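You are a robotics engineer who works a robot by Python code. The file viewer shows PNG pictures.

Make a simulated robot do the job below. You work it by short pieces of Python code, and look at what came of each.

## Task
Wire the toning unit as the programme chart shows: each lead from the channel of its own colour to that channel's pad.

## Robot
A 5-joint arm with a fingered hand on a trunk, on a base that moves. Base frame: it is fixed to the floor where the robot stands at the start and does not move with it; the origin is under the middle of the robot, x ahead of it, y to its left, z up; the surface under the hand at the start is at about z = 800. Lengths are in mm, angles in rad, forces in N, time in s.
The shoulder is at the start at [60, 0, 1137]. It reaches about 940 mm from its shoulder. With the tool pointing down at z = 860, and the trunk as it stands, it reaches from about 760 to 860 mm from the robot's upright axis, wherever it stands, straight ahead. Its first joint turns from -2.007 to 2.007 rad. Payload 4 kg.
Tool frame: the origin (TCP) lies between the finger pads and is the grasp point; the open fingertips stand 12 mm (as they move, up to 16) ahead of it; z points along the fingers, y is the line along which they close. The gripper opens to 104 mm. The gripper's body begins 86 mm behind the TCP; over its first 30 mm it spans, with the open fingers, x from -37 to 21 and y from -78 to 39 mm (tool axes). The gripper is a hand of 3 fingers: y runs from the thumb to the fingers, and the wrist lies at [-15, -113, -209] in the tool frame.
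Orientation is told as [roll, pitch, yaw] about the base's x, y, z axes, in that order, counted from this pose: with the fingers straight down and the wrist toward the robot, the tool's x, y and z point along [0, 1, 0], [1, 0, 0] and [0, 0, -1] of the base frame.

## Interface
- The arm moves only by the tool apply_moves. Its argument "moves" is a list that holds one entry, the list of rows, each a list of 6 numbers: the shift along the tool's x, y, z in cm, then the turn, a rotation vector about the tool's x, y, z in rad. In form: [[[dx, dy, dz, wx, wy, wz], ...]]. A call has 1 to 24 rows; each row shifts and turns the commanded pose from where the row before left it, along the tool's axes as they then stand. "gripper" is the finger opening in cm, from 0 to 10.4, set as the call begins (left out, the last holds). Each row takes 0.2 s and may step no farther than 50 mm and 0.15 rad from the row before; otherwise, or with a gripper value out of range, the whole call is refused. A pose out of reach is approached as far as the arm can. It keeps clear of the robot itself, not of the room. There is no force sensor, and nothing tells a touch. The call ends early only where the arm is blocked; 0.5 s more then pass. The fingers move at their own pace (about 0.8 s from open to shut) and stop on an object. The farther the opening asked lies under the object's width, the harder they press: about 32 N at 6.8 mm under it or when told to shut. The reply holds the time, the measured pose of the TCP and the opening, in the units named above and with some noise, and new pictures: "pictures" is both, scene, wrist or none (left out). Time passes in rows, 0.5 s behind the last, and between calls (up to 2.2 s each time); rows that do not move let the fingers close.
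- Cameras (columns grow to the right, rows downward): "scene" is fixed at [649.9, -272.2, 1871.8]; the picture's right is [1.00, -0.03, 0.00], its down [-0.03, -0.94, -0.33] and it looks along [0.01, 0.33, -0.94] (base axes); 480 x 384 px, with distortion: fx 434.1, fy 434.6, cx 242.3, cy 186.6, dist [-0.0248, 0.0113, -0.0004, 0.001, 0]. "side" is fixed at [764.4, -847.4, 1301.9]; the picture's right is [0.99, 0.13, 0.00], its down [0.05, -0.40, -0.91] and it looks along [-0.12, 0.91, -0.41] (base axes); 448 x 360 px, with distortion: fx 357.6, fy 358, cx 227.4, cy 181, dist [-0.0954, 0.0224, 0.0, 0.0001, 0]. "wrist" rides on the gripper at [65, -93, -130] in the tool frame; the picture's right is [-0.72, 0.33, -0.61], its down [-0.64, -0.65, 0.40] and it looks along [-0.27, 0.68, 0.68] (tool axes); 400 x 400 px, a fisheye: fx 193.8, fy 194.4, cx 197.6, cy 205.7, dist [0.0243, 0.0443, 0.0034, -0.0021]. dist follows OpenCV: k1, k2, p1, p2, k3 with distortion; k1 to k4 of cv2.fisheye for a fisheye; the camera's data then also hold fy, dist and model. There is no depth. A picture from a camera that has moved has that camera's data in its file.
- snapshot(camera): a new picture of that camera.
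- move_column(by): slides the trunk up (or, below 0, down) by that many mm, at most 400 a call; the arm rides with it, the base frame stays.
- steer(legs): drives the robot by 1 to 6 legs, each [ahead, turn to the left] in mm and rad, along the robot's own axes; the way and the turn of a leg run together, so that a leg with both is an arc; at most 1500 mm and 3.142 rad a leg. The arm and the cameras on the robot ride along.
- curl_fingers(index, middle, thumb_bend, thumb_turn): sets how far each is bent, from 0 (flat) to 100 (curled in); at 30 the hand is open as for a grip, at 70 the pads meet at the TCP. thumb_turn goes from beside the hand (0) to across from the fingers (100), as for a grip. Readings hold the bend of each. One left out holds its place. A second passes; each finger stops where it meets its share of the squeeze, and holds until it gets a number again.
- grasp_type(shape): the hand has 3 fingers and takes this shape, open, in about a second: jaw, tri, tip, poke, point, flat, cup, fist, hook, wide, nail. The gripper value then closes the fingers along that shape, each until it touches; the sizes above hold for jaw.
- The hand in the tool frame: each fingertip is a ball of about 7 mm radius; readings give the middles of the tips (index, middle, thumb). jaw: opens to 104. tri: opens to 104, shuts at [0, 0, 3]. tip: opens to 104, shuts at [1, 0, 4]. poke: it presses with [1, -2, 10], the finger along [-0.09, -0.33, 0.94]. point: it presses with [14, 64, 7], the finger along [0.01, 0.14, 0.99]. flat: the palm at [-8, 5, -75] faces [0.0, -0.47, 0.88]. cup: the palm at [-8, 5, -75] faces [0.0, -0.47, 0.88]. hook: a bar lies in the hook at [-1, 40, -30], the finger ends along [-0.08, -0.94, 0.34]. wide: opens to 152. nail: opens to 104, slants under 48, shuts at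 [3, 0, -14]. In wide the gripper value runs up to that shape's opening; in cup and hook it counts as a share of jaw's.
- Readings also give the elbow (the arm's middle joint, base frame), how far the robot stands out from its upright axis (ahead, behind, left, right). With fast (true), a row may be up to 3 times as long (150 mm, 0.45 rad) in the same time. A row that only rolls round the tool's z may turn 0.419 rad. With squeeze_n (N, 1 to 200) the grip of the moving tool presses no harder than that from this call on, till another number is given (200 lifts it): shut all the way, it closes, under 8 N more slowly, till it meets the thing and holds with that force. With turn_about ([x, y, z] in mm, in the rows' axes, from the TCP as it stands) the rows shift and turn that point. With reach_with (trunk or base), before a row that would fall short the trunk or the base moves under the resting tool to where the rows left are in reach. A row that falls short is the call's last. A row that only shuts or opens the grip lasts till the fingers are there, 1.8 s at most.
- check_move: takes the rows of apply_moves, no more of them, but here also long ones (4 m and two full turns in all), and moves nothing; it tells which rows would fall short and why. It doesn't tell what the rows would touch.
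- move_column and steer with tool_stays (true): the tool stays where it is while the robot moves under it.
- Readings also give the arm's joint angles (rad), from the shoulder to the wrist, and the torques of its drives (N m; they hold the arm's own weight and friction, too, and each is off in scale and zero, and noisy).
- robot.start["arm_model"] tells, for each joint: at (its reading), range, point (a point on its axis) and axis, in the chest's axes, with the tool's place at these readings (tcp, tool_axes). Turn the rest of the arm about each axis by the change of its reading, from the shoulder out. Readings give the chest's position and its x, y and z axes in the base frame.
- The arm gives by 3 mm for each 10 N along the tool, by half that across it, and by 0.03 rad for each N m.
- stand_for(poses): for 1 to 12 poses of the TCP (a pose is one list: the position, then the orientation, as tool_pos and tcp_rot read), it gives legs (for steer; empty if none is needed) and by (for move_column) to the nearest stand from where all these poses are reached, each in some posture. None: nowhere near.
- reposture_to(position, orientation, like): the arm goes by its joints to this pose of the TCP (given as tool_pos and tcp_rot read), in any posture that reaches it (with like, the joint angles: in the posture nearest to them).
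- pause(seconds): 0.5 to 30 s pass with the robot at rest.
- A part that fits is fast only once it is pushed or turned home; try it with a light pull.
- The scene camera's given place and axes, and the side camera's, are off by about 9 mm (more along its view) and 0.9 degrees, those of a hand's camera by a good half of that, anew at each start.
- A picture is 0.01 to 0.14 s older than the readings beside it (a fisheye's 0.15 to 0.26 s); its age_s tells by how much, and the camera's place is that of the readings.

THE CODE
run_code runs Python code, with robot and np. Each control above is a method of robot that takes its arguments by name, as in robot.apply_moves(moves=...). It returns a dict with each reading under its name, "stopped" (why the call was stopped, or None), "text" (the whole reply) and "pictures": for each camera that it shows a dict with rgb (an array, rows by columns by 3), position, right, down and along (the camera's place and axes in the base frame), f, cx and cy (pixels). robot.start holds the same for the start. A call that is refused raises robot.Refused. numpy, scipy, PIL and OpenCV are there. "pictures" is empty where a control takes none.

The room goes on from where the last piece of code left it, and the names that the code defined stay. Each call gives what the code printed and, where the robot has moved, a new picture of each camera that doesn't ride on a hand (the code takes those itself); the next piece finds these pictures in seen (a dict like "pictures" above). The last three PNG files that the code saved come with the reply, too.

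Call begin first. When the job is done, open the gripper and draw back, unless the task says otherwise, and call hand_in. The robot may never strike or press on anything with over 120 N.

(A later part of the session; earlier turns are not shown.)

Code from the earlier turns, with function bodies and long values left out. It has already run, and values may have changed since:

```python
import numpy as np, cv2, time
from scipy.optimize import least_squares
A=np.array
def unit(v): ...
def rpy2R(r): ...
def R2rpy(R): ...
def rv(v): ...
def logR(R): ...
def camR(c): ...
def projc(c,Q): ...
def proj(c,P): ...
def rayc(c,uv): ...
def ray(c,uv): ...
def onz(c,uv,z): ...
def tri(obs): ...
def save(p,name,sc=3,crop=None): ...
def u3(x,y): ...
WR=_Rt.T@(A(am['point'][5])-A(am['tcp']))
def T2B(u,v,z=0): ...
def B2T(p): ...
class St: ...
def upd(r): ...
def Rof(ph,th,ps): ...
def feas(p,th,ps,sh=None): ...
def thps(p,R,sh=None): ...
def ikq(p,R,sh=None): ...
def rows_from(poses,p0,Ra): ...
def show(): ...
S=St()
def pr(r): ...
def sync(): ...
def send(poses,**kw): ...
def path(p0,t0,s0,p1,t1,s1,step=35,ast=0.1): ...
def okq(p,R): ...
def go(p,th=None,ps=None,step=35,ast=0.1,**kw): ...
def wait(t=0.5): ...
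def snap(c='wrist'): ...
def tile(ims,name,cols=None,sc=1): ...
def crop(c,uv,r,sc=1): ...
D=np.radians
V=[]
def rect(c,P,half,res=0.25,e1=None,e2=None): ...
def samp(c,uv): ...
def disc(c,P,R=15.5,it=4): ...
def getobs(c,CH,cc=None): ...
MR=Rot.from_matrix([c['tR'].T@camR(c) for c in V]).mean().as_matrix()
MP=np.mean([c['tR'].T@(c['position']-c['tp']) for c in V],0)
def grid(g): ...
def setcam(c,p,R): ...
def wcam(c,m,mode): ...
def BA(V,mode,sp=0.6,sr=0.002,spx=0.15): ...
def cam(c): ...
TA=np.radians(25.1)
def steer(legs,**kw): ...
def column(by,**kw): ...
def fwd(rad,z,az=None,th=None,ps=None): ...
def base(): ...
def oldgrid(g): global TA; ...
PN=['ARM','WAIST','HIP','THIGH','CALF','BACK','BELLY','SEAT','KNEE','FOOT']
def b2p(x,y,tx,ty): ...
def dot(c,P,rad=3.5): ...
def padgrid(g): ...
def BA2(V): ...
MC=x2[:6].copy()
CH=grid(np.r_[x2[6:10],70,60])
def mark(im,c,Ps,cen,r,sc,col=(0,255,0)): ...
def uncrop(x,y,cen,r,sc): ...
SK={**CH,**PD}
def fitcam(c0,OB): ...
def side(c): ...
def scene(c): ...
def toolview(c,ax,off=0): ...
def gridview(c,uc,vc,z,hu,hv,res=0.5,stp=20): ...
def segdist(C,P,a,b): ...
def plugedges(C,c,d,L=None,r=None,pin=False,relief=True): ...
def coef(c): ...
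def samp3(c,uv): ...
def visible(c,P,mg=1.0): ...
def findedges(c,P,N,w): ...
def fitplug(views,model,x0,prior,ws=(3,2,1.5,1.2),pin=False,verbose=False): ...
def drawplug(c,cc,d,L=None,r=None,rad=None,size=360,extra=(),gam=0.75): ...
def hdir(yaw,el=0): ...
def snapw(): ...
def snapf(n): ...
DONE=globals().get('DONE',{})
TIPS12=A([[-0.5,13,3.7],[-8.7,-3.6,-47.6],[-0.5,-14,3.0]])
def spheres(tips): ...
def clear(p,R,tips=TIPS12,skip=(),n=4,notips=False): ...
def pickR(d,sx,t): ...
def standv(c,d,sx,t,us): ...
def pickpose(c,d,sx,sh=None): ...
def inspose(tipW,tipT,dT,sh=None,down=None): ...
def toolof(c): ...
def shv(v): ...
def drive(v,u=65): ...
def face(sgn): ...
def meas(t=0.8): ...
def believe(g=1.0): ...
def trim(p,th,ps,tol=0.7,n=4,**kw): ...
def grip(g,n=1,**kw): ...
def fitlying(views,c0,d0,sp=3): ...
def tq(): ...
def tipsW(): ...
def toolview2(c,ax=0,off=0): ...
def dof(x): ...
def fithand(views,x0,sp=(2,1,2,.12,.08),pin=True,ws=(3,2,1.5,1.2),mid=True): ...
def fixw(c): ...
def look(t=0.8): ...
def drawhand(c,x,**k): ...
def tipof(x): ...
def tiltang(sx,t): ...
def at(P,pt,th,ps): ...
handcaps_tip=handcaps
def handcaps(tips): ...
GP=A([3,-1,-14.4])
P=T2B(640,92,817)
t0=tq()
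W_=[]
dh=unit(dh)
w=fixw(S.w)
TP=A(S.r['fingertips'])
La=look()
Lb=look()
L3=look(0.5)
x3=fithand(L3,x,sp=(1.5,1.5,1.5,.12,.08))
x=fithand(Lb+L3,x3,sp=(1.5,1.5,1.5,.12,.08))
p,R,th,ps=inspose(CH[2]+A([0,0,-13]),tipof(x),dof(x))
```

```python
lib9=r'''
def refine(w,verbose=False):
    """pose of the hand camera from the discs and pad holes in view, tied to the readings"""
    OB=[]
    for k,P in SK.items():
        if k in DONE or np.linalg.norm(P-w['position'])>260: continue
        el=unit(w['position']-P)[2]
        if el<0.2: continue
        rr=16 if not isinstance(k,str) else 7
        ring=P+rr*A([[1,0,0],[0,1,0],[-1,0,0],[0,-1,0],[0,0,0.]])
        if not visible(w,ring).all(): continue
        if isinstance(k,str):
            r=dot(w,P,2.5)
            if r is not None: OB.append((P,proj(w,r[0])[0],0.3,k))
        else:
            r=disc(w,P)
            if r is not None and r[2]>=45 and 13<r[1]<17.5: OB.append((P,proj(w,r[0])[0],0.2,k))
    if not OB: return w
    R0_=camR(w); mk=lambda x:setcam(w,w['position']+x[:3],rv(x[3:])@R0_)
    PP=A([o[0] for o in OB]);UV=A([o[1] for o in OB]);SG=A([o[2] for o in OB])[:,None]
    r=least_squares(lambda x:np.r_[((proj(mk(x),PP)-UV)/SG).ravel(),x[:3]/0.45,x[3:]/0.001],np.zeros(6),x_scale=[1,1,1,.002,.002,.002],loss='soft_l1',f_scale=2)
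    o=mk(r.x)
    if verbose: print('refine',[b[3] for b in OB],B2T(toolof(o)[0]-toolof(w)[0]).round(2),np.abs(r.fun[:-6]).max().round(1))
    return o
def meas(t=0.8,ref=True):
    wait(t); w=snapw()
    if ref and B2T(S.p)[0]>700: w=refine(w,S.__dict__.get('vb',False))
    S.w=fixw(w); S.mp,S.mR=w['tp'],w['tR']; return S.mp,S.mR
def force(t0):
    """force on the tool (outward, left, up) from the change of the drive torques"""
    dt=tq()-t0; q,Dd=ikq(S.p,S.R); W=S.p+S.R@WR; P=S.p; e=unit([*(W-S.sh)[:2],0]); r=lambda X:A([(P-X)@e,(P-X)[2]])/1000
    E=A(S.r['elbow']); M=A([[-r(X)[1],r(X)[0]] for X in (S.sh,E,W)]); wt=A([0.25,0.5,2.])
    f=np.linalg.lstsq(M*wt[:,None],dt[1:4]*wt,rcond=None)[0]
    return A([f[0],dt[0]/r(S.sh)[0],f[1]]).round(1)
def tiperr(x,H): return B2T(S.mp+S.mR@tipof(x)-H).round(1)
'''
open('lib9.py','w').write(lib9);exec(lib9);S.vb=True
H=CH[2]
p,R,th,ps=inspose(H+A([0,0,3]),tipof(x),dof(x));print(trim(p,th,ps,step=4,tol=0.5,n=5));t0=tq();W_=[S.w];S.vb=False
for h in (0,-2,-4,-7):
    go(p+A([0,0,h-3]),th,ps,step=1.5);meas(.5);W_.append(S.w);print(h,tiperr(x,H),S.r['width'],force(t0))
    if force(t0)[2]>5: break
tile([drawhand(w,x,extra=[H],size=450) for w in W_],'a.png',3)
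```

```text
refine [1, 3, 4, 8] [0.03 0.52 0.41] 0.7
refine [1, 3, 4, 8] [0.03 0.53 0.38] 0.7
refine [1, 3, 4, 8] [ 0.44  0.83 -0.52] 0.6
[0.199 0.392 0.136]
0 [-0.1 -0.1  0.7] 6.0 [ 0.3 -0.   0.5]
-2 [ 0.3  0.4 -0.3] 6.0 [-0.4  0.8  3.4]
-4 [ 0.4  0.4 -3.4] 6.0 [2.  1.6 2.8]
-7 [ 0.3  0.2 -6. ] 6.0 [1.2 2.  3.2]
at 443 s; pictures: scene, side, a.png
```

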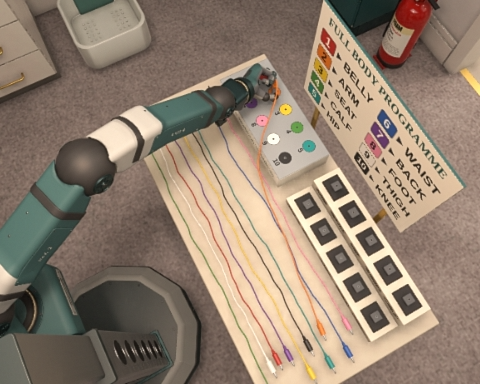

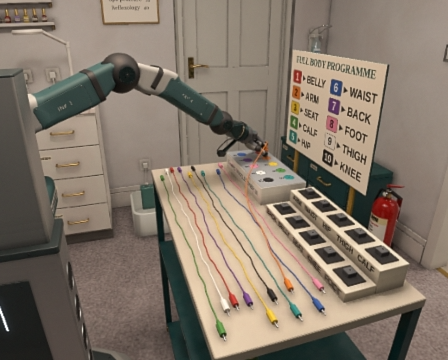

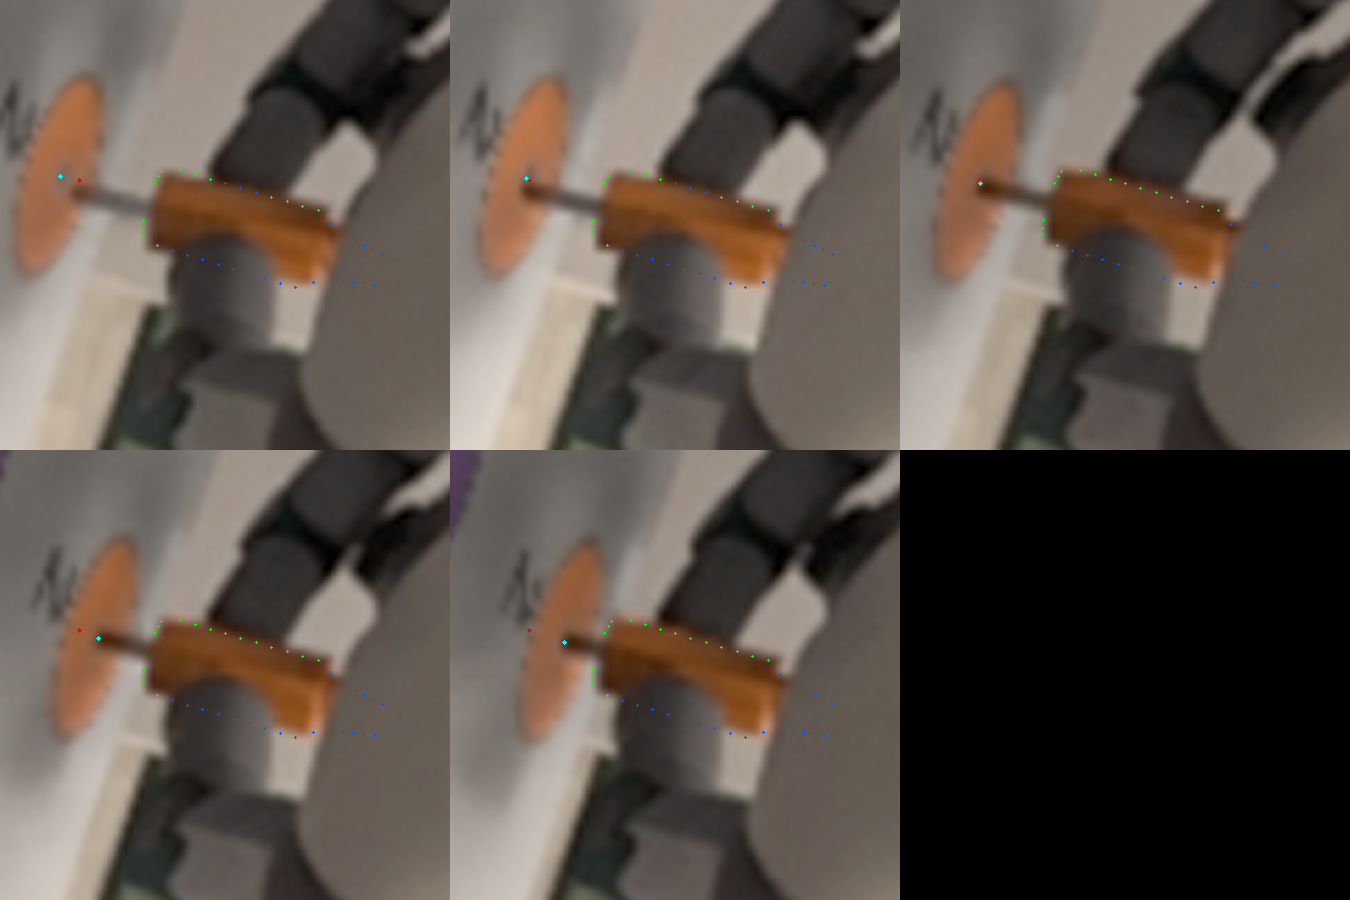

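```python
W_=[]
for h in (-9,-11,-13,-15,-17):
    go(p+A([0,0,h-3]),th,ps,step=1.5);meas(.5);W_.append(S.w);print(h,tiperr(x,H),S.r['width'],force(t0),S.r['fingertips'])
    if force(t0)[2]>11: break
ZU=A([0,0,1.])
tile([drawplug(w,H+13*ZU,-ZU,extra=[H],size=450) for w in W_],'a.png',3)
```

```text
-9 [ 0.3  0.1 -6.8] 6.0 [1.5 1.  4.1] [[4.0, 8.8, -12.2], [-8.4, -1.9, -59.7], [3.4, -12.0, -15.8]]
-11 [-0.   0.2 -7.7] 6.0 [0.7 0.4 5.8] [[4.0, 8.8, -12.2], [-8.4, -1.9, -59.7], [3.4, -12.0, -15.8]]
-13 [ 0.2  0.5 -8.2] 6.1 [-0.9 -0.4  7.2] [[4.0, 8.8, -12.2], [-8.4, -1.9, -59.7], [2.5, -12.6, -14.9]]
-15 [ 0.1  0.8 -8.9] 6.4 [-1.8 -1.1  9.3] [[3.7, 9.1, -14.4], [-8.4, -1.9, -59.7], [2.5, -12.6, -14.9]]
-17 [ -0.1   0.8 -10.3] 6.5 [-1.9 -1.  10.8] [[3.7, 9.1, -14.4], [-8.4, -1.9, -59.7], [2.2, -13.1, -16.5]]
at 449 s; pictures: scene, side, a.png
```

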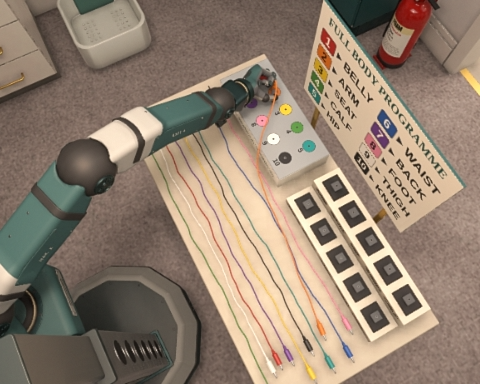

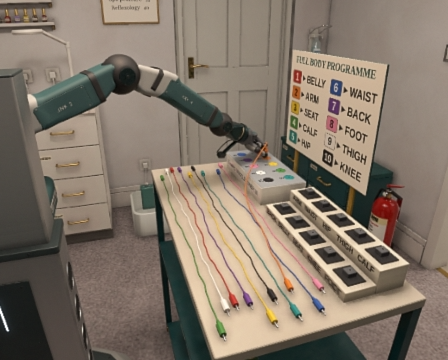

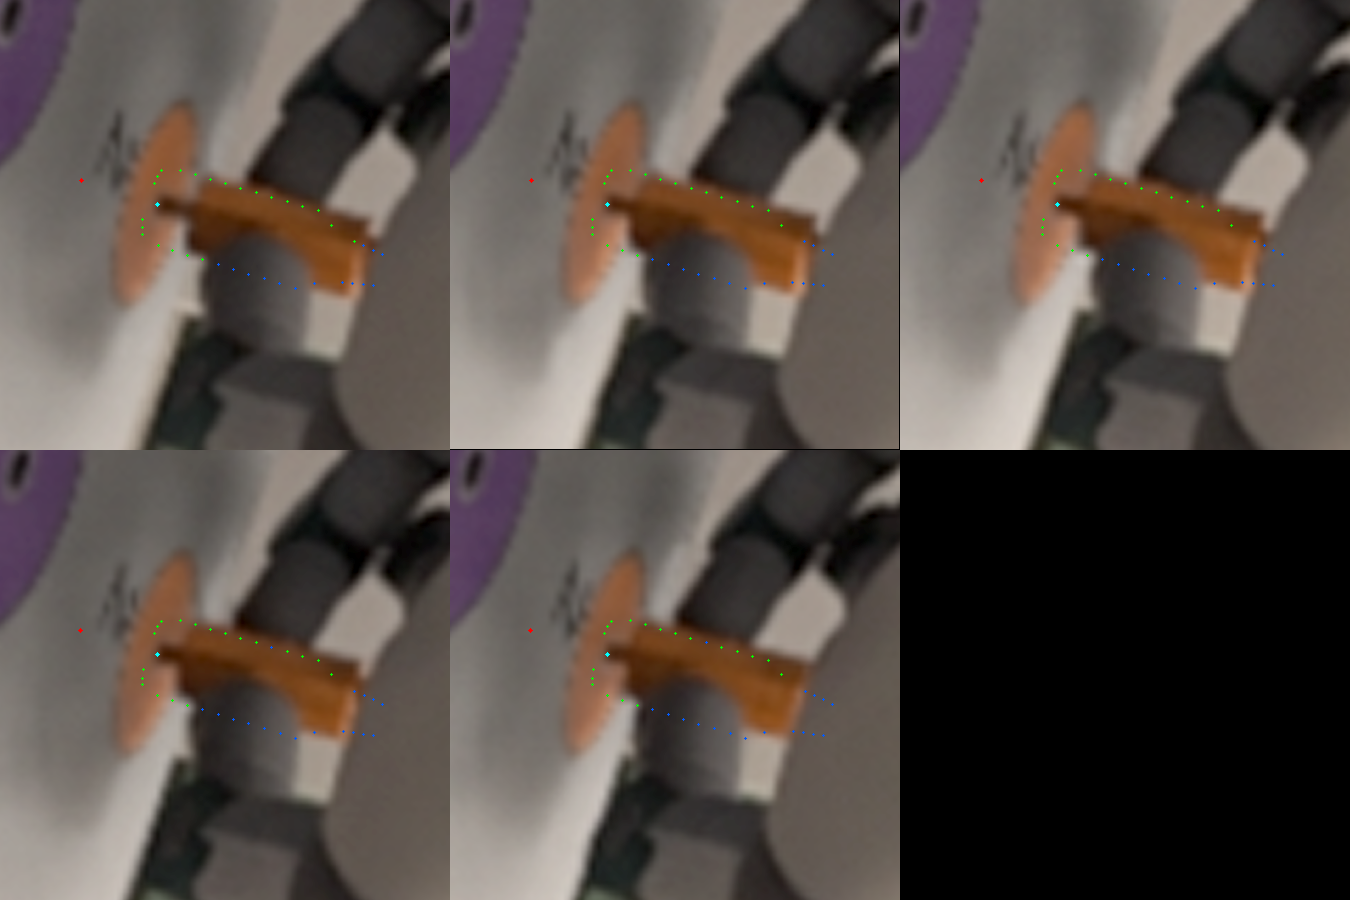

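```python
def fitseat(views,H,g0=2.,x0=None):
    mod=lambda x,c:(H+A([0,0,x[0]])+13*unit([x[1],x[2],1]),-unit([x[1],x[2],1]))
    x0=A([g0,0,0]);x,sd,n,e=fitplug(views,mod,x0,lambda x:(x-x0)/A([4,.06,.06]))
    print('  gap %.1f (sd %.1f) lean'%(x[0],sd[0]),np.degrees(B2T(A([x[1],x[2],0]))[:2]).round(1),n,round(e,2)); return x,mod(x,None)
for w in W_[::2]: fitseat([w],H,4)
grip(0,1,squeeze_n=18)
W_=[];g=3
for h in (-19,-21,-23,-25):
    go(p+A([0,0,h-3]),th,ps,step=1.5);meas(.5);W_.append(S.w);print(h,tiperr(x,H),S.r['width'],force(t0),S.r['fingertips'])
    xs,S.w['pl']=fitseat([S.w],H,g);g=xs[0]
    if force(t0)[2]>20 or g<0.3: break
tile([drawplug(w,*w['pl'],extra=[H],size=450) for w in W_],'a.png',4)
```

```text
gap 6.6 (sd 0.3) lean [0.4 2.4] [17] 0.65
  gap 5.2 (sd 0.3) lean [-0.1  4.2] [17] 0.89
  gap 4.6 (sd 0.3) lean [0.2 4.5] [14] 0.85
-19 [ -0.1   0.4 -13.4] 6.7 [-2.6 -1.9  9.1] [[3.7, 8.8, -14.2], [-8.4, -1.9, -59.7], [3.1, -12.4, -15.3]]
  gap 1.8 (sd 0.3) lean [0.1 2.9] [13] 0.62
-21 [ -0.    0.5 -15. ] 6.7 [-2.7 -2.7  9.9] [[3.7, 8.8, -14.2], [-8.4, -1.9, -59.7], [3.1, -12.4, -15.3]]
  gap 0.2 (sd 0.3) lean [0.1 2.7] [14] 0.64
at 452 s; pictures: scene, side, a.png
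```

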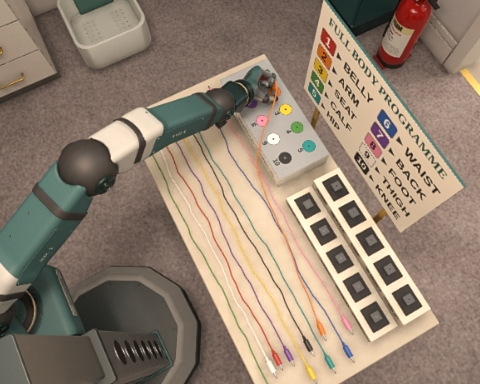

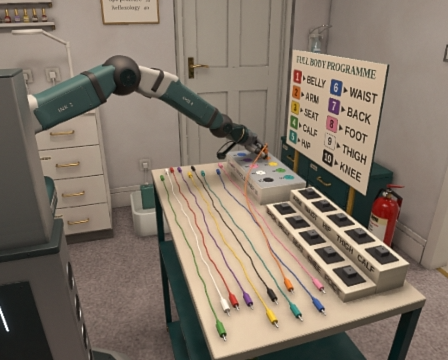

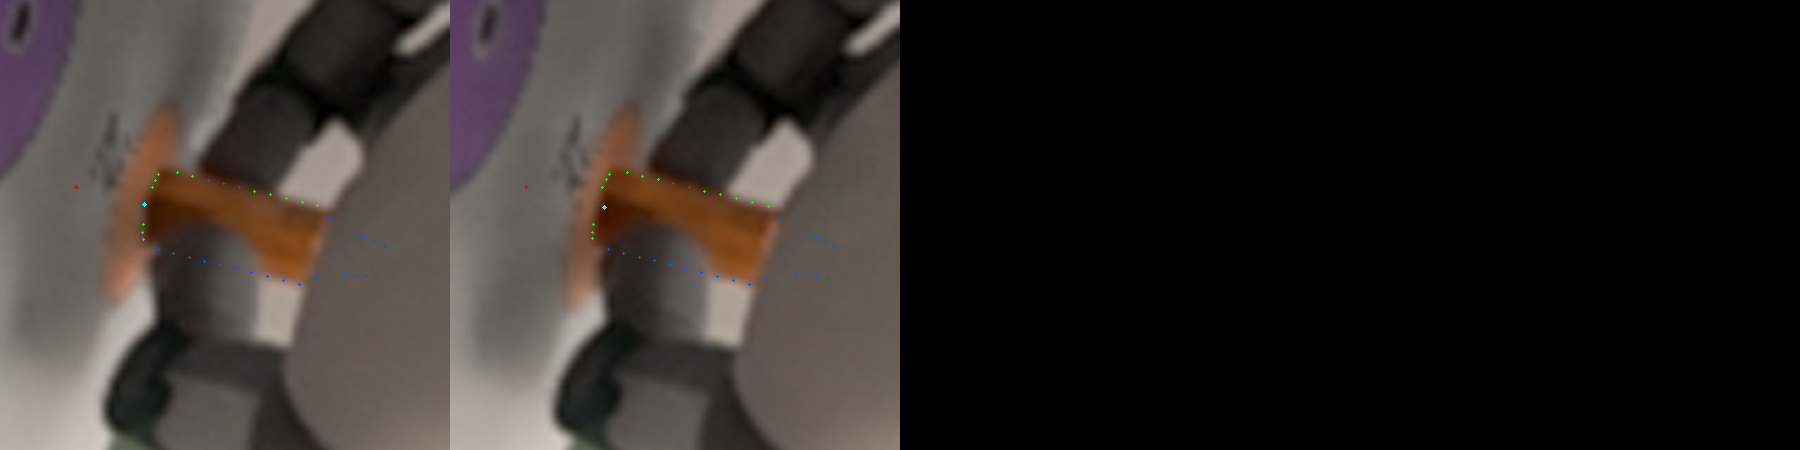

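```python
W_=[]
for h in (-23,-25,-27,-19,-15,-12,-10):
    go(p+A([0,0,h-3]),th,ps,step=1.5);meas(.5);W_.append(S.w);print(h,tiperr(x,H),S.r['width'],force(t0))
    xs,S.w['pl']=fitseat([S.w],H,0)
    if force(t0)[2]<-2.5: break
tile([drawplug(w,*w['pl'],extra=[H],size=400) for w in W_],'a.png',4)
```

```text
-23 [  0.    0.5 -15.2] 6.7 [-3.6 -3.6 12.7]
  gap 0.2 (sd 0.3) lean [-0.   2.8] [14] 0.63
-25 [  0.1   0.7 -15.4] 6.9 [-5.6 -4.2 16.8]
  gap 0.1 (sd 0.3) lean [-0.4  2.8] [14] 0.69
-27 [  0.2   0.6 -18.2] 7.0 [-6.5 -4.6 16.6]
  gap -0.1 (sd 0.3) lean [-0.5  2.3] [12] 0.42
-19 [  0.3   0.5 -17.2] 6.3 [-1.  -2.6  3.2]
  gap 0.2 (sd 0.3) lean [-0.2  2.2] [11] 0.59
-15 [ -0.1  -0.1 -15. ] 6.3 [ 1.9 -0.3 -2. ]
  gap 0.0 (sd 0.3) lean [ 0.5 -0.3] [12] 0.67
-12 [  0.1   0.1 -12.7] 5.2 [ 0.3 -0.1 -4.2]
  gap 0.8 (sd 0.3) lean [-0.2  0.3] [16] 0.44
at 460 s; pictures: scene, side, a.png
```

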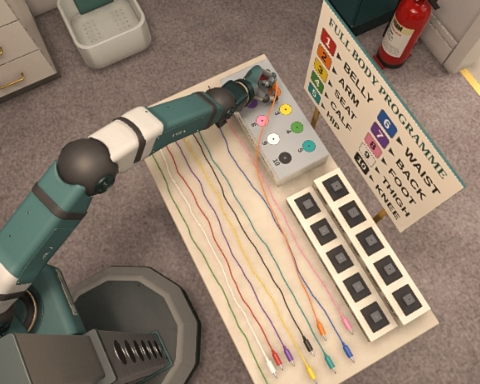

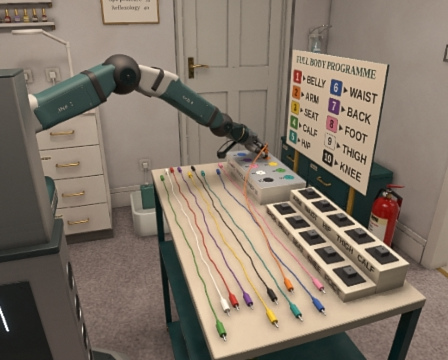

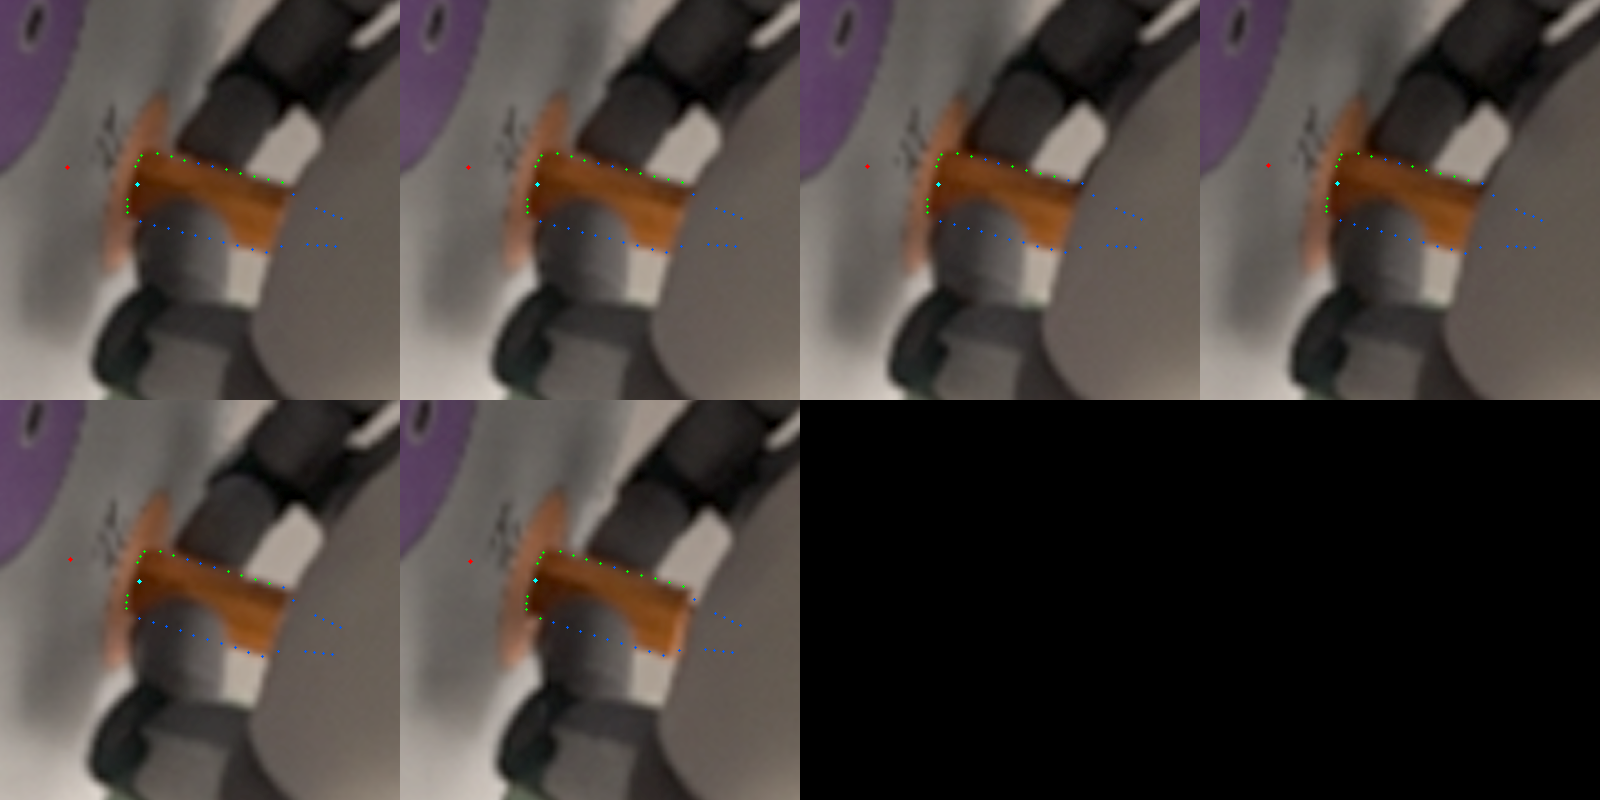

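```python
for h in (-20,-23,-25):
    go(p+A([0,0,h-3]),th,ps,step=2);meas(.5);print(h,tiperr(x,H),force(t0));xs,_=fitseat([S.w],H,0)
    if force(t0)[2]>13.5: break
go(p+A([0,0,-17.5-3]),th,ps,step=3);meas(.5);print(tiperr(x,H),force(t0))
grip(2.6,4);meas();wa=S.w;print(S.r['width'],force(t0));xs,pa=fitseat([wa],H,0)
go(S.cp+A([0,0,4]),step=4);go(S.cp-S.cR_[:,2]*35,step=8);meas();wb=S.w;xs,pb=fitseat([wb],H,0)
DONE[2]='orange'
go(S.cp-S.cR_[:,2]*50+A([0,0,20]),step=12);meas();wc=S.w;xs,pc=fitseat([wc],H,0)
tile([drawplug(wa,*pa,size=450),drawplug(wb,*pb,size=450),drawplug(wc,*pc,size=450)],'a.png');save(wc,'b.png',2)
```

```text
-20 [  1.    0.1 -14.6] [-1.1  0.   7.9]
  gap 0.9 (sd 0.3) lean [0.  0.5] [16] 0.36
-23 [  1.    0.7 -15.9] [-3.  -1.8 11.2]
  gap 0.2 (sd 0.3) lean [-0.2  2.7] [13] 0.61
-25 [  0.8   0.7 -16. ] [-3.4 -1.6 12.7]
  gap 0.3 (sd 0.3) lean [0.1 3.4] [13] 0.68
[  0.9   0.4 -14.9] [2.4 0.2 6.1]
26.9 [-1.9  4.8  5.1]
  gap 0.3 (sd 0.3) lean [ 0.4 -2.7] [19] 0.63
  gap 0.4 (sd 0.3) lean [-1.3 -1.9] [22] 0.52
  gap 0.5 (sd 0.3) lean [-1.8 -1.6] [36] 0.53
at 473 s; pictures: scene, side, a.png, b.png
```

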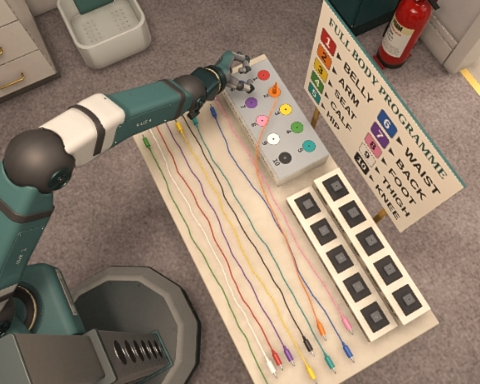

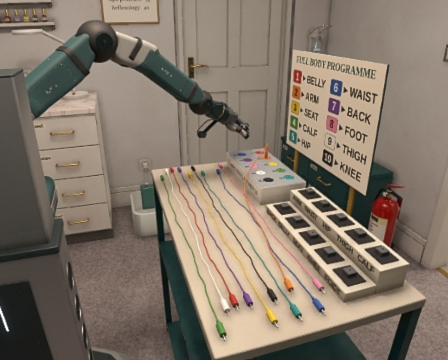

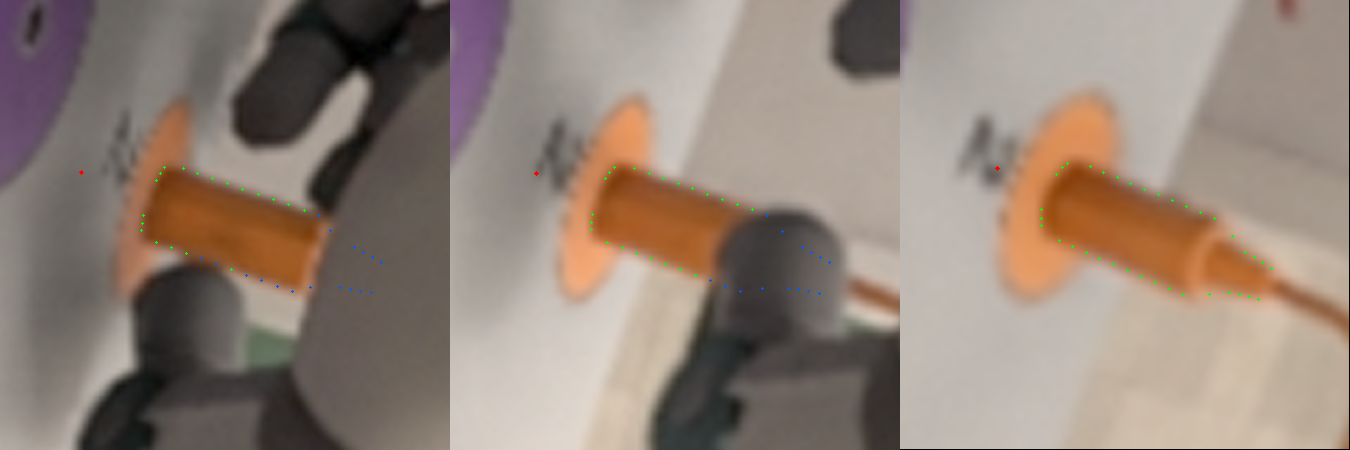

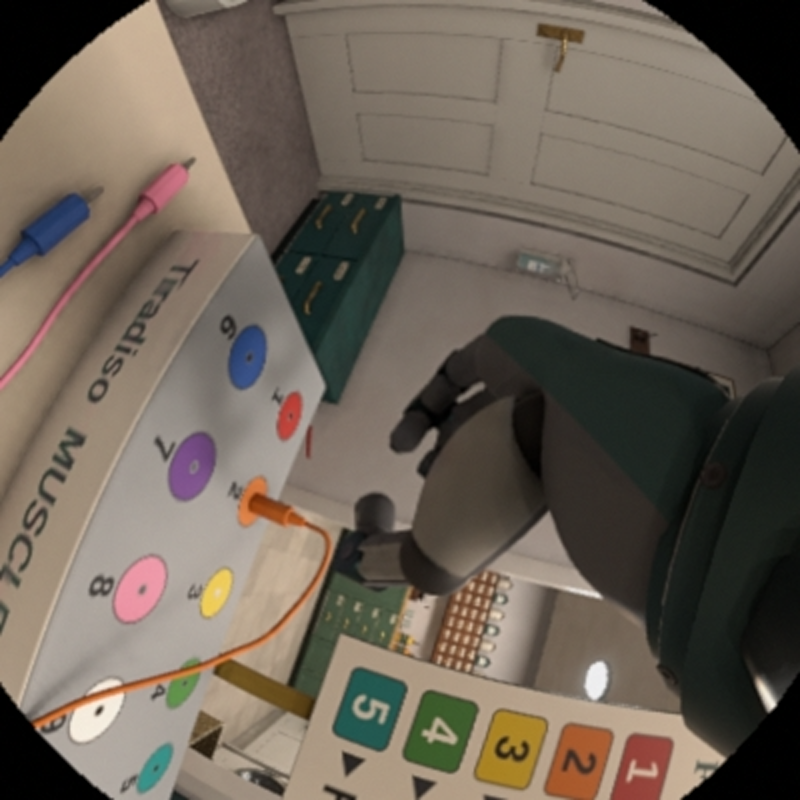

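```python
TPO=A([[3,18,-13.5],[-9,-3.5,-48],[2.5,-20,-15]])
sv=dict(DONE)
for sx,ks in((1,list(CH)),(-1,PN)):
  for k in ks:
    DONE.clear();DONE.update({j:1 for j in ks if j!=k});o=[]
    for t in (38,48):
      dT=A([sx*np.cos(D(t)),0,np.sin(D(t))])
      for az in (-20,0,15,28):
        tt=B2T(SK[k]);sh=T2B(65,tt[1]-sx*np.tan(D(az))*(tt[0]-65),1057)
        p,R,th,ps=inspose(SK[k],GP+15*dT,dT,sh);c=[a for a in clear(p,R,TPO,n=9) if a[1]!=k and not(a[1]=='unit' and a[2] in(0,1,3,4))][0];o.append('%d/%d:%.0f %s.%d'%(t,az,c[0],c[1],c[2]))
    print(k,' | '.join(o))
DONE.clear();DONE.update(sv)
```

```text
1 38/-20:2 plug6.5 | 38/0:-1 plug6.5 | 38/15:2 plug6.5 | 38/28:8 plug6.5 | 48/-20:6 plug6.5 | 48/0:5 plug6.5 | 48/15:10 plug6.5 | 48/28:14 plug2.4
2 38/-20:2 plug1.2 | 38/0:-7 plug1.2 | 38/15:-7 plug1.2 | 38/28:-5 plug1.2 | 48/-20:6 plug7.5 | 48/0:2 plug1.2 | 48/15:-5 plug1.2 | 48/28:-8 plug1.2
3 38/-20:2 plug2.2 | 38/0:-7 plug2.2 | 38/15:-7 plug2.2 | 38/28:-5 plug2.2 | 48/-20:6 plug8.5 | 48/0:2 plug2.2 | 48/15:-5 plug2.2 | 48/28:-8 plug2.2
4 38/-20:2 plug3.2 | 38/0:-7 plug3.2 | 38/15:-7 plug3.2 | 38/28:-5 plug3.2 | 48/-20:0 post1.1 | 48/0:2 plug3.2 | 48/15:-5 plug3.2 | 48/28:-8 plug3.2
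5 38/-20:2 plug4.2 | 38/0:-7 plug4.2 | 38/15:-7 plug4.2 | 38/28:-5 plug4.2 | 48/-20:6 plug10.5 | 48/0:2 plug4.2 | 48/15:-5 plug4.2 | 48/28:-8 plug4.2
6 38/-20:30 plug1.1 | 38/0:30 plug7.4 | 38/15:20 plug7.4 | 38/28:12 plug7.4 | 48/-20:26 plug1.8 | 48/0:33 plug7.4 | 48/15:23 plug7.4 | 48/28:14 plug7.4
7 38/-20:2 plug6.2 | 38/0:-7 plug6.2 | 38/15:-7 plug6.2 | 38/28:-5 plug6.2 | 48/-20:11 plug6.9 | 48/0:2 plug6.2 | 48/15:-5 plug6.2 | 48/28:-8 plug6.2
8 38/-20:2 plug7.2 | 38/0:-7 plug7.2 | 38/15:-7 plug7.2 | 38/28:-5 plug7.2 | 48/-20:11 plug7.9 | 48/0:2 plug7.2 | 48/15:-5 plug7.2 | 48/28:-8 plug7.2
9 38/-20:2 plug8.2 | 38/0:-7 plug8.2 | 38/15:-7 plug8.2 | 38/28:-5 plug8.2 | 48/-20:11 plug8.9 | 48/0:2 plug8.2 | 48/15:-5 plug8.2 | 48/28:-8 plug8.2
10 38/-20:2 plug9.2 | 38/0:-7 plug9.2 | 38/15:-7 plug9.2 | 38/28:-5 plug9.2 | 48/-20:11 plug9.9 | 48/0:2 plug9.2 | 48/15:-5 plug9.2 | 48/28:-8 plug9.2
ARM 38/-20:-4 plugWAIST.8 | 38/0:9 plugWAIST.8 | 38/15:10 plugWAIST.2 | 38/28:9 plugWAIST.2 | 48/-20:2 plugWAIST.10 | 48/0:8 plugWAIST.8 | 48/15:13 plugWAIST.2 | 48/28:9 plugWAIST.2
WAIST 38/-20:-4 plugHIP.8 | 38/0:9 plugHIP.8 | 38/15:10 plugHIP.2 | 38/28:9 plugHIP.2 | 48/-20:-5 post2.2 | 48/0:8 plugHIP.8 | 48/15:13 plugHIP.2 | 48/28:9 plugHIP.2
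HIP 38/-20:-4 plugTHIGH.8 | 38/0:9 plugTHIGH.8 | 38/15:10 plugTHIGH.2 | 38/28:9 plugTHIGH.2 | 48/-20:2 plugTHIGH.10 | 48/0:8 plugTHIGH.8 | 48/15:13 plugTHIGH.2 | 48/28:9 plugTHIGH.2
THIGH 38/-20:-4 plugCALF.8 | 38/0:9 plugCALF.8 | 38/15:10 plugCALF.2 | 38/28:9 plugCALF.2 | 48/-20:2 plugCALF.10 | 48/0:8 plugCALF.8 | 48/15:13 plugCALF.2 | 48/28:9 plugCALF.2
CALF 38/-20:19 tier2.8 | 38/0:19 tier2.8 | 38/15:19 tier2.8 | 38/28:19 tier2.8 | 48/-20:21 tier2.0 | 48/0:21 tier2.0 | 48/15:21 tier2.0 | 48/28:21 tier2.0
BACK 38/-20:-4 plugBELLY.8 | 38/0:6 tier2.1 | 38/15:10 plugBELLY.2 | 38/28:9 plugBELLY.2 | 48/-20:-5 tier2.1 | 48/0:4 tier2.1 | 48/15:11 tier2.1 | 48/28:9 plugBELLY.2
BELLY 38/-20:-4 plugSEAT.8 | 38/0:7 tier2.1 | 38/15:10 plugSEAT.2 | 38/28:9 plugSEAT.2 | 48/-20:-5 tier2.1 | 48/0:4 tier2.1 | 48/15:12 tier2.1 | 48/28:9 plugSEAT.2
SEAT 38/-20:-4 plugKNEE.8 | 38/0:7 tier2.1 | 38/15:10 plugKNEE.2 | 38/28:9 plugKNEE.2 | 48/-20:-5 tier2.1 | 48/0:4 tier2.1 | 48/15:12 tier2.1 | 48/28:9 plugKNEE.2
KNEE 38/-20:-4 plugFOOT.8 | 38/0:7 tier2.1 | 38/15:10 plugFOOT.2 | 38/28:9 plugFOOT.2 | 48/-20:-5 tier2.1 | 48/0:4 tier2.1 | 48/15:12 tier2.1 | 48/28:9 plugFOOT.2
FOOT 38/-20:-3 tier2.1 | 38/0:7 tier2.1 | 38/15:15 tier2.1 | 38/28:19 tier1.8 | 48/-20:-4 tier2.1 | 48/0:4 tier2.1 | 48/15:12 tier2.1 | 48/28:19 tier2.1
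at 473 s; pictures: none, as the robot has not moved
```

```python
lib10=r'''
ZU=A([0,0,1.])
def fakecam(p,R,tips):
    c=dict(V[0]); c.pop('coef',None); Rc=R@MR; c=setcam(c,p+R@MP+Rc@MC[:3],Rc@rv(MC[3:])); c['tp'],c['tR'],c['tips']=p,R,tips; return c
def lookat(c,d,p,th,ps,hs=(45,26)):
    tips=A(S.r['fingertips']); out=[]; n=np.cross(ZU,d)
    for h in hs:
        best=None
        for s_ in (0,-15,15,-30,30,-45,-60):
            for l in (0,-15,15,-30,30):
                q=p+h*ZU+s_*d+l*n; R=feas(q,th,ps)
                if not okq(q,R) or clear(q,R,tips,n=1)[0][0]<8: continue
                f=fakecam(q,R,tips); P,N,K=plugedges(f['position'],c,d); sc=visible(f,P,3).sum()-0.08*np.hypot(s_,l)
                if best is None or sc>best[0]: best=(sc,q)
        go(best[1],th,ps,step=25); meas(); believe(0.7); out.append(S.w)
    return out
def approach(c,d,sx,h=70):
    p,R,t=pickpose(c,d,sx); th,ps=thps(p,R); q=p+h*ZU; e=q-S.sh
    if np.linalg.norm((q-S.cp)[:2])>60:
        z=max(S.cp[2],q[2],965)
        if S.cp[2]<z-2: go(A([*S.cp[:2],z]),step=25)
        fwd(np.hypot(e[0],e[1]),z,np.arctan2(e[1],e[0])-TA,th,ps)
    go(q,th,ps,step=25); return p,R,t,th,ps
def find(c,d,sx,sp=3):
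    p,R,t,th,ps=approach(c,d,sx); ws=lookat(c,d,p,th,ps); c1,d1=fitlying(ws,c,d,sp); c1,d1=fitlying(ws,c1,d1,sp)
    tile([drawplug(w,c1,d1,size=400) for w in ws],'f.png'); return c1,d1
def pinch(c,d,sx,back=2.5,lat=0,hmin=-1,f=5,lift=14,thr=0.22):
    pg=c-back*d+lat*rv([0,0,-sx*np.pi/2])@d; pg[2]=807; p,R,t=pickpose(pg,d,sx); th,ps=thps(p,R)
    print('tilt',round(np.degrees(t),1),'clear',clear(p,R,A(S.r['fingertips']),skip=('table',),n=2))
    go(p+22*ZU,th,ps,step=15); e=trim(p+7*ZU,th,ps,step=5,tol=0.9,n=3); t0=tq(); W_=[S.w]
    for h in np.arange(3,hmin-.1,-1):
        go(p+h*ZU,th,ps,step=2); meas(0.5)
        if tq()[3]-t0[3]>thr: break
    print('touch',h,B2T(S.mp-p).round(1),tipsW()[:,2].round(1),force(t0)); W_.append(S.w)
    cT,dT=S.mR.T@(c-S.mp),S.mR.T@d; cT[1]=GP[1]; x=A([*cT,np.arctan2(dT[2],dT[0]),np.arcsin(dT[1])])
    grip(0,1,squeeze_n=f); meas(.5); W_.append(S.w); print('shut',S.r['width'],S.r['fingertips'],tipsW()[:,2].round(1))
    go(S.cp+lift*ZU,step=5); meas(.6); W_.append(S.w); print('lifted',S.r['width'],S.r['fingertips'])
    x1=fithand([S.w],x,sp=(1,1,1.5,.07,.07))
    tile([drawplug(w,c,d,size=400) for w in W_[:2]]+[drawhand(w,x1,size=400) for w in W_[2:]],'p.png'); return x1
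'''
open('lib10.py','w').write(lib10);exec(lib10)
grip(1.8,3,squeeze_n=5)
fwd(560,980)
c0,d0=T2B(614.8,49.2,805.8),hdir(D(90))
drive(standv(c0,d0,1,D(43),65));print(base())
c1,d1=find(c0,d0,1)
x=pinch(c1,d1,1,lat=0.5)
```

```text
[  67.73  -552.726    1.592]
lying [613.   49.1 806. ] 82.4 [0.15 0.2  0.26 0.01] [36, 36] 0.78
lying [613.   49.1 806. ] 82.3 [0.15 0.2  0.26 0.01] [36, 36] 0.76
tilt 63.8 clear [(51.2, 'unit', 2), (164.9, 'plug2', 2)]
touch 3.0 [1.2 0.3 6.7] [813.6 813.6] [-0.8  1.9  5.1]
shut 7.0 [[3.5, 8.9, -13.2], [-9.2, -3.5, -55.2], [3.0, -13.6, -14.4]] [812.6 812.5]
lifted 5.9 [[3.3, 9.0, -12.9], [-9.2, -3.5, -55.2], [3.0, -13.6, -14.4]]
hand c [-2.3 -2.1 -7.4] tilt,yaw [59.   5.9] tip [11.   0.6 14.8] along -2.6 off 7.9 sd [0.32 0.5  0.82] [2.9 2.1] [21] 0.65
at 499 s; pictures: scene, side, f.png, p.png
```

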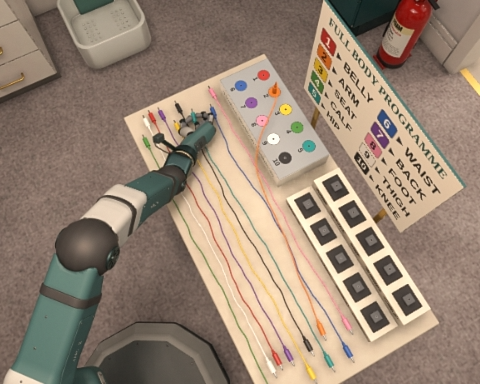

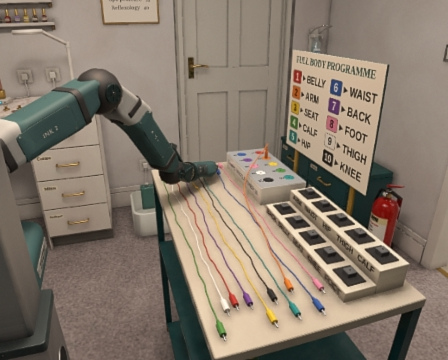

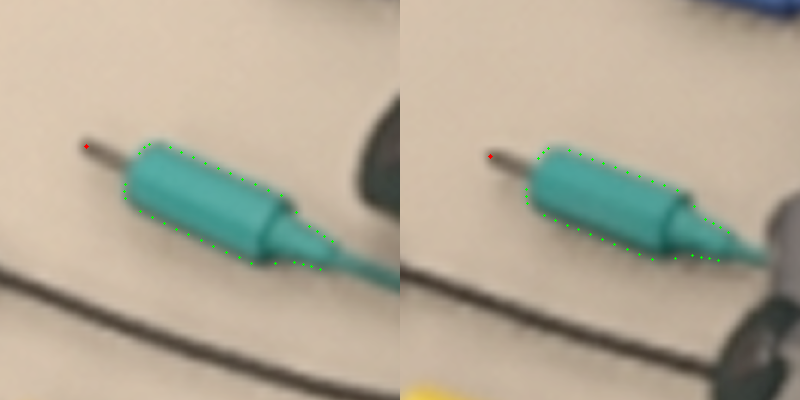

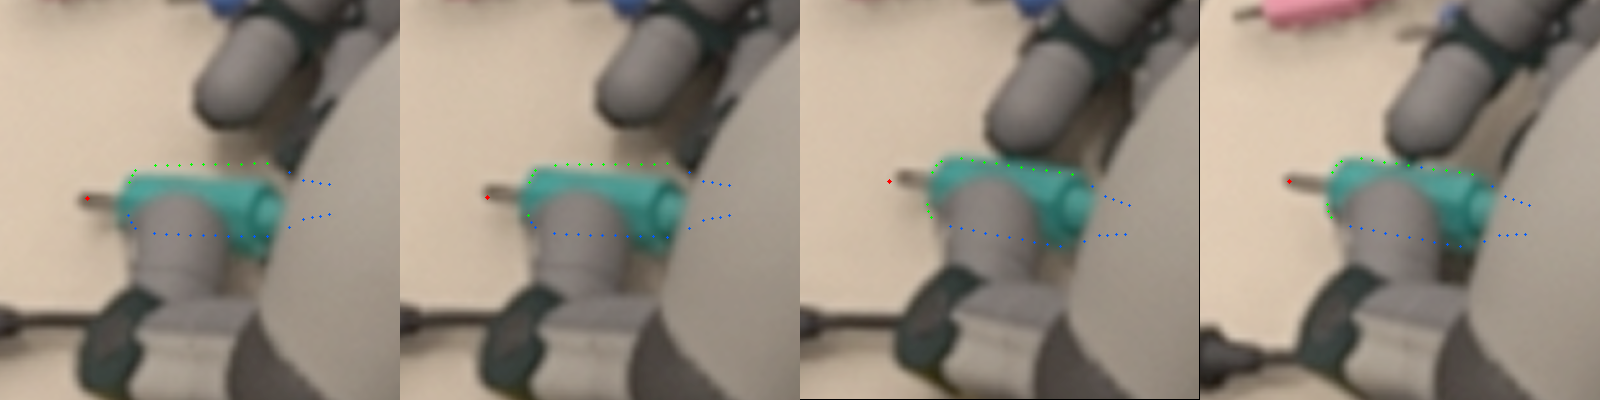

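```python
go(S.cp+A([0,0,25]),step=8);La=look();xa=fithand(La,x,sp=(3,1.5,3,.15,.1));xa=fithand(La,xa,sp=(3,1.5,3,.15,.1))
tile([drawhand(La[0],xa,size=500),drawhand(La[1],xa,rad=25,size=500),drawhand(La[2],xa,rad=25,size=500)],'a.png',3);print(S.r['width'],S.r['fingertips'])
```

```text
hand c [-2.1 -2.  -7.3] tilt,yaw [59.3  6.5] tip [11.1  0.9 14.9] along -2.8 off 7.7 sd [0.23 0.26 0.46] [1.8 1.1] [21, 0, 23] 0.46
hand c [-2.  -2.1 -7.3] tilt,yaw [59.7  6.7] tip [11.1  1.  14.9] along -2.9 off 7.6 sd [0.23 0.26 0.46] [1.8 1.1] [21, 0, 23] 0.45
5.9 [[3.3, 9.0, -12.9], [-9.2, -3.5, -55.2], [3.0, -13.6, -14.4]]
at 501 s; pictures: scene, side, a.png
```

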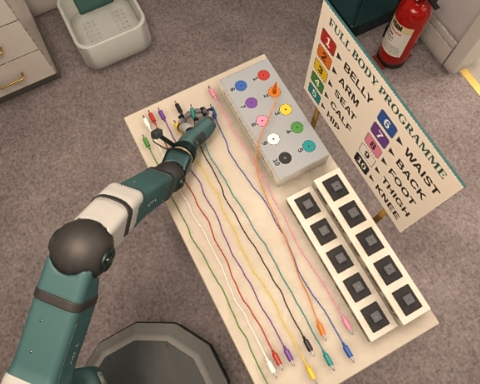

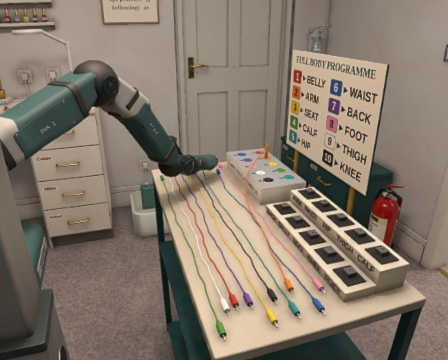

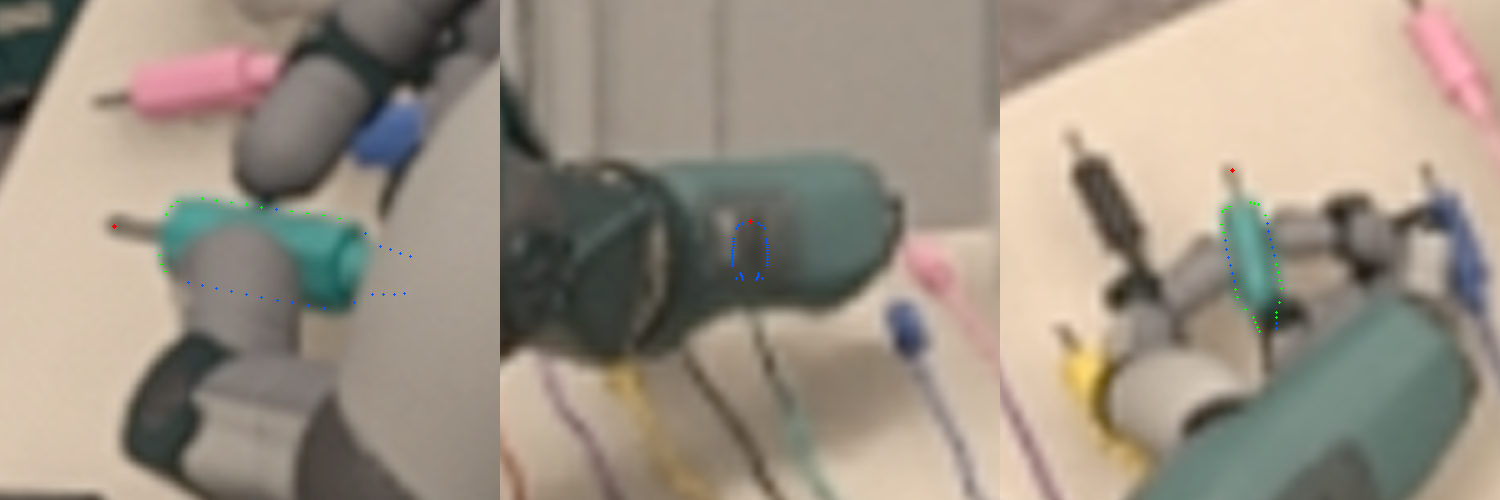

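```python
th,ps=thps(S.cp,S.cR_)
go(at(T2B(615,50,816),xa[:3],th,ps),step=10);go(at(T2B(615,50,806.8),xa[:3],th,ps),step=3);meas(.5)
cw=S.mp+S.mR@xa[:3];dw=S.mR@dof(xa);print(B2T(cw),B2T(dw))
grip(2.0,4);wait(.5);go(S.cp+A([0,0,60]),step=10)
dw[2]=0;dw=unit(dw);cw[2]=805.8
def restand(c,d,sx,t=D(42),tol=D(5)):
    tt=pickpose(c,d,sx)[2]
    if abs(tt-t)>tol:
        if S.cp[2]<955: go(A([*S.cp[:2],965]),step=25)
        fwd(min(560,np.linalg.norm((S.cp-S.sh)[:2])),S.cp[2])
        drive(standv(c,d,sx,t,65)); return True
    return False
restand(cw,dw,1);c1,d1=find(cw,dw,1);print(np.degrees(pickpose(c1,d1,1)[2]))
```

```text
[615.588  50.343 806.068] [0.251 0.965 0.07 ]
lying [616.5  52.  805.7] 75.4 [0.24 0.19 0.29 0.01] [24, 35] 1.04
lying [616.6  51.9 805.7] 75.8 [0.24 0.19 0.29 0.01] [22, 34] 1.0
41.992748025828774
at 519 s; pictures: scene, side, f.png
```

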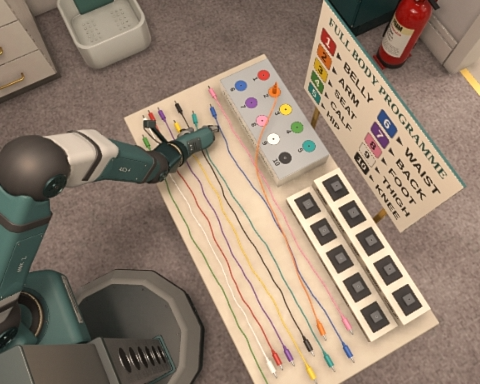

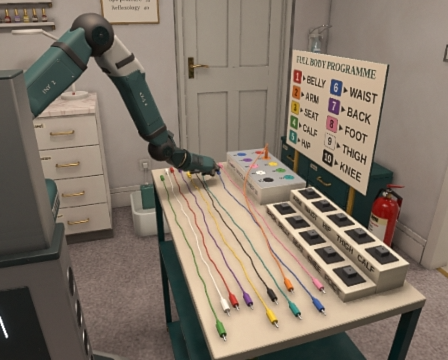

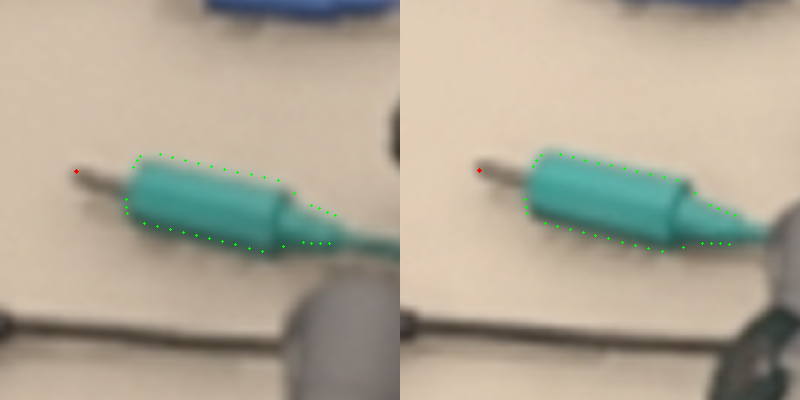

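```python
x=pinch(c1,d1,1,lat=0)
```

```text
tilt 41.7 clear [(49.2, 'unit', 2), (162.2, 'plug2', 2)]
touch 2.0 [-1.1 -0.5  1.6] [807.4 808.1] [0.5 0.5 1.1]
shut 7.6 [[3.1, 10.2, -12.3], [-9.2, -2.0, -56.3], [2.6, -13.5, -16.1]] [806.7 809.3]
lifted 7.3 [[3.9, 10.2, -13.4], [-9.1, -1.9, -57.7], [2.6, -13.5, -16.1]]
hand c [  4.5  -0.8 -12.7] tilt,yaw [38.1  3.5] tip [24.9  0.8  3.3] along -2.3 off 1.1 sd [0.24 0.47 0.65] [2.9 2.1] [25] 0.78
at 529 s; pictures: scene, side, p.png
```

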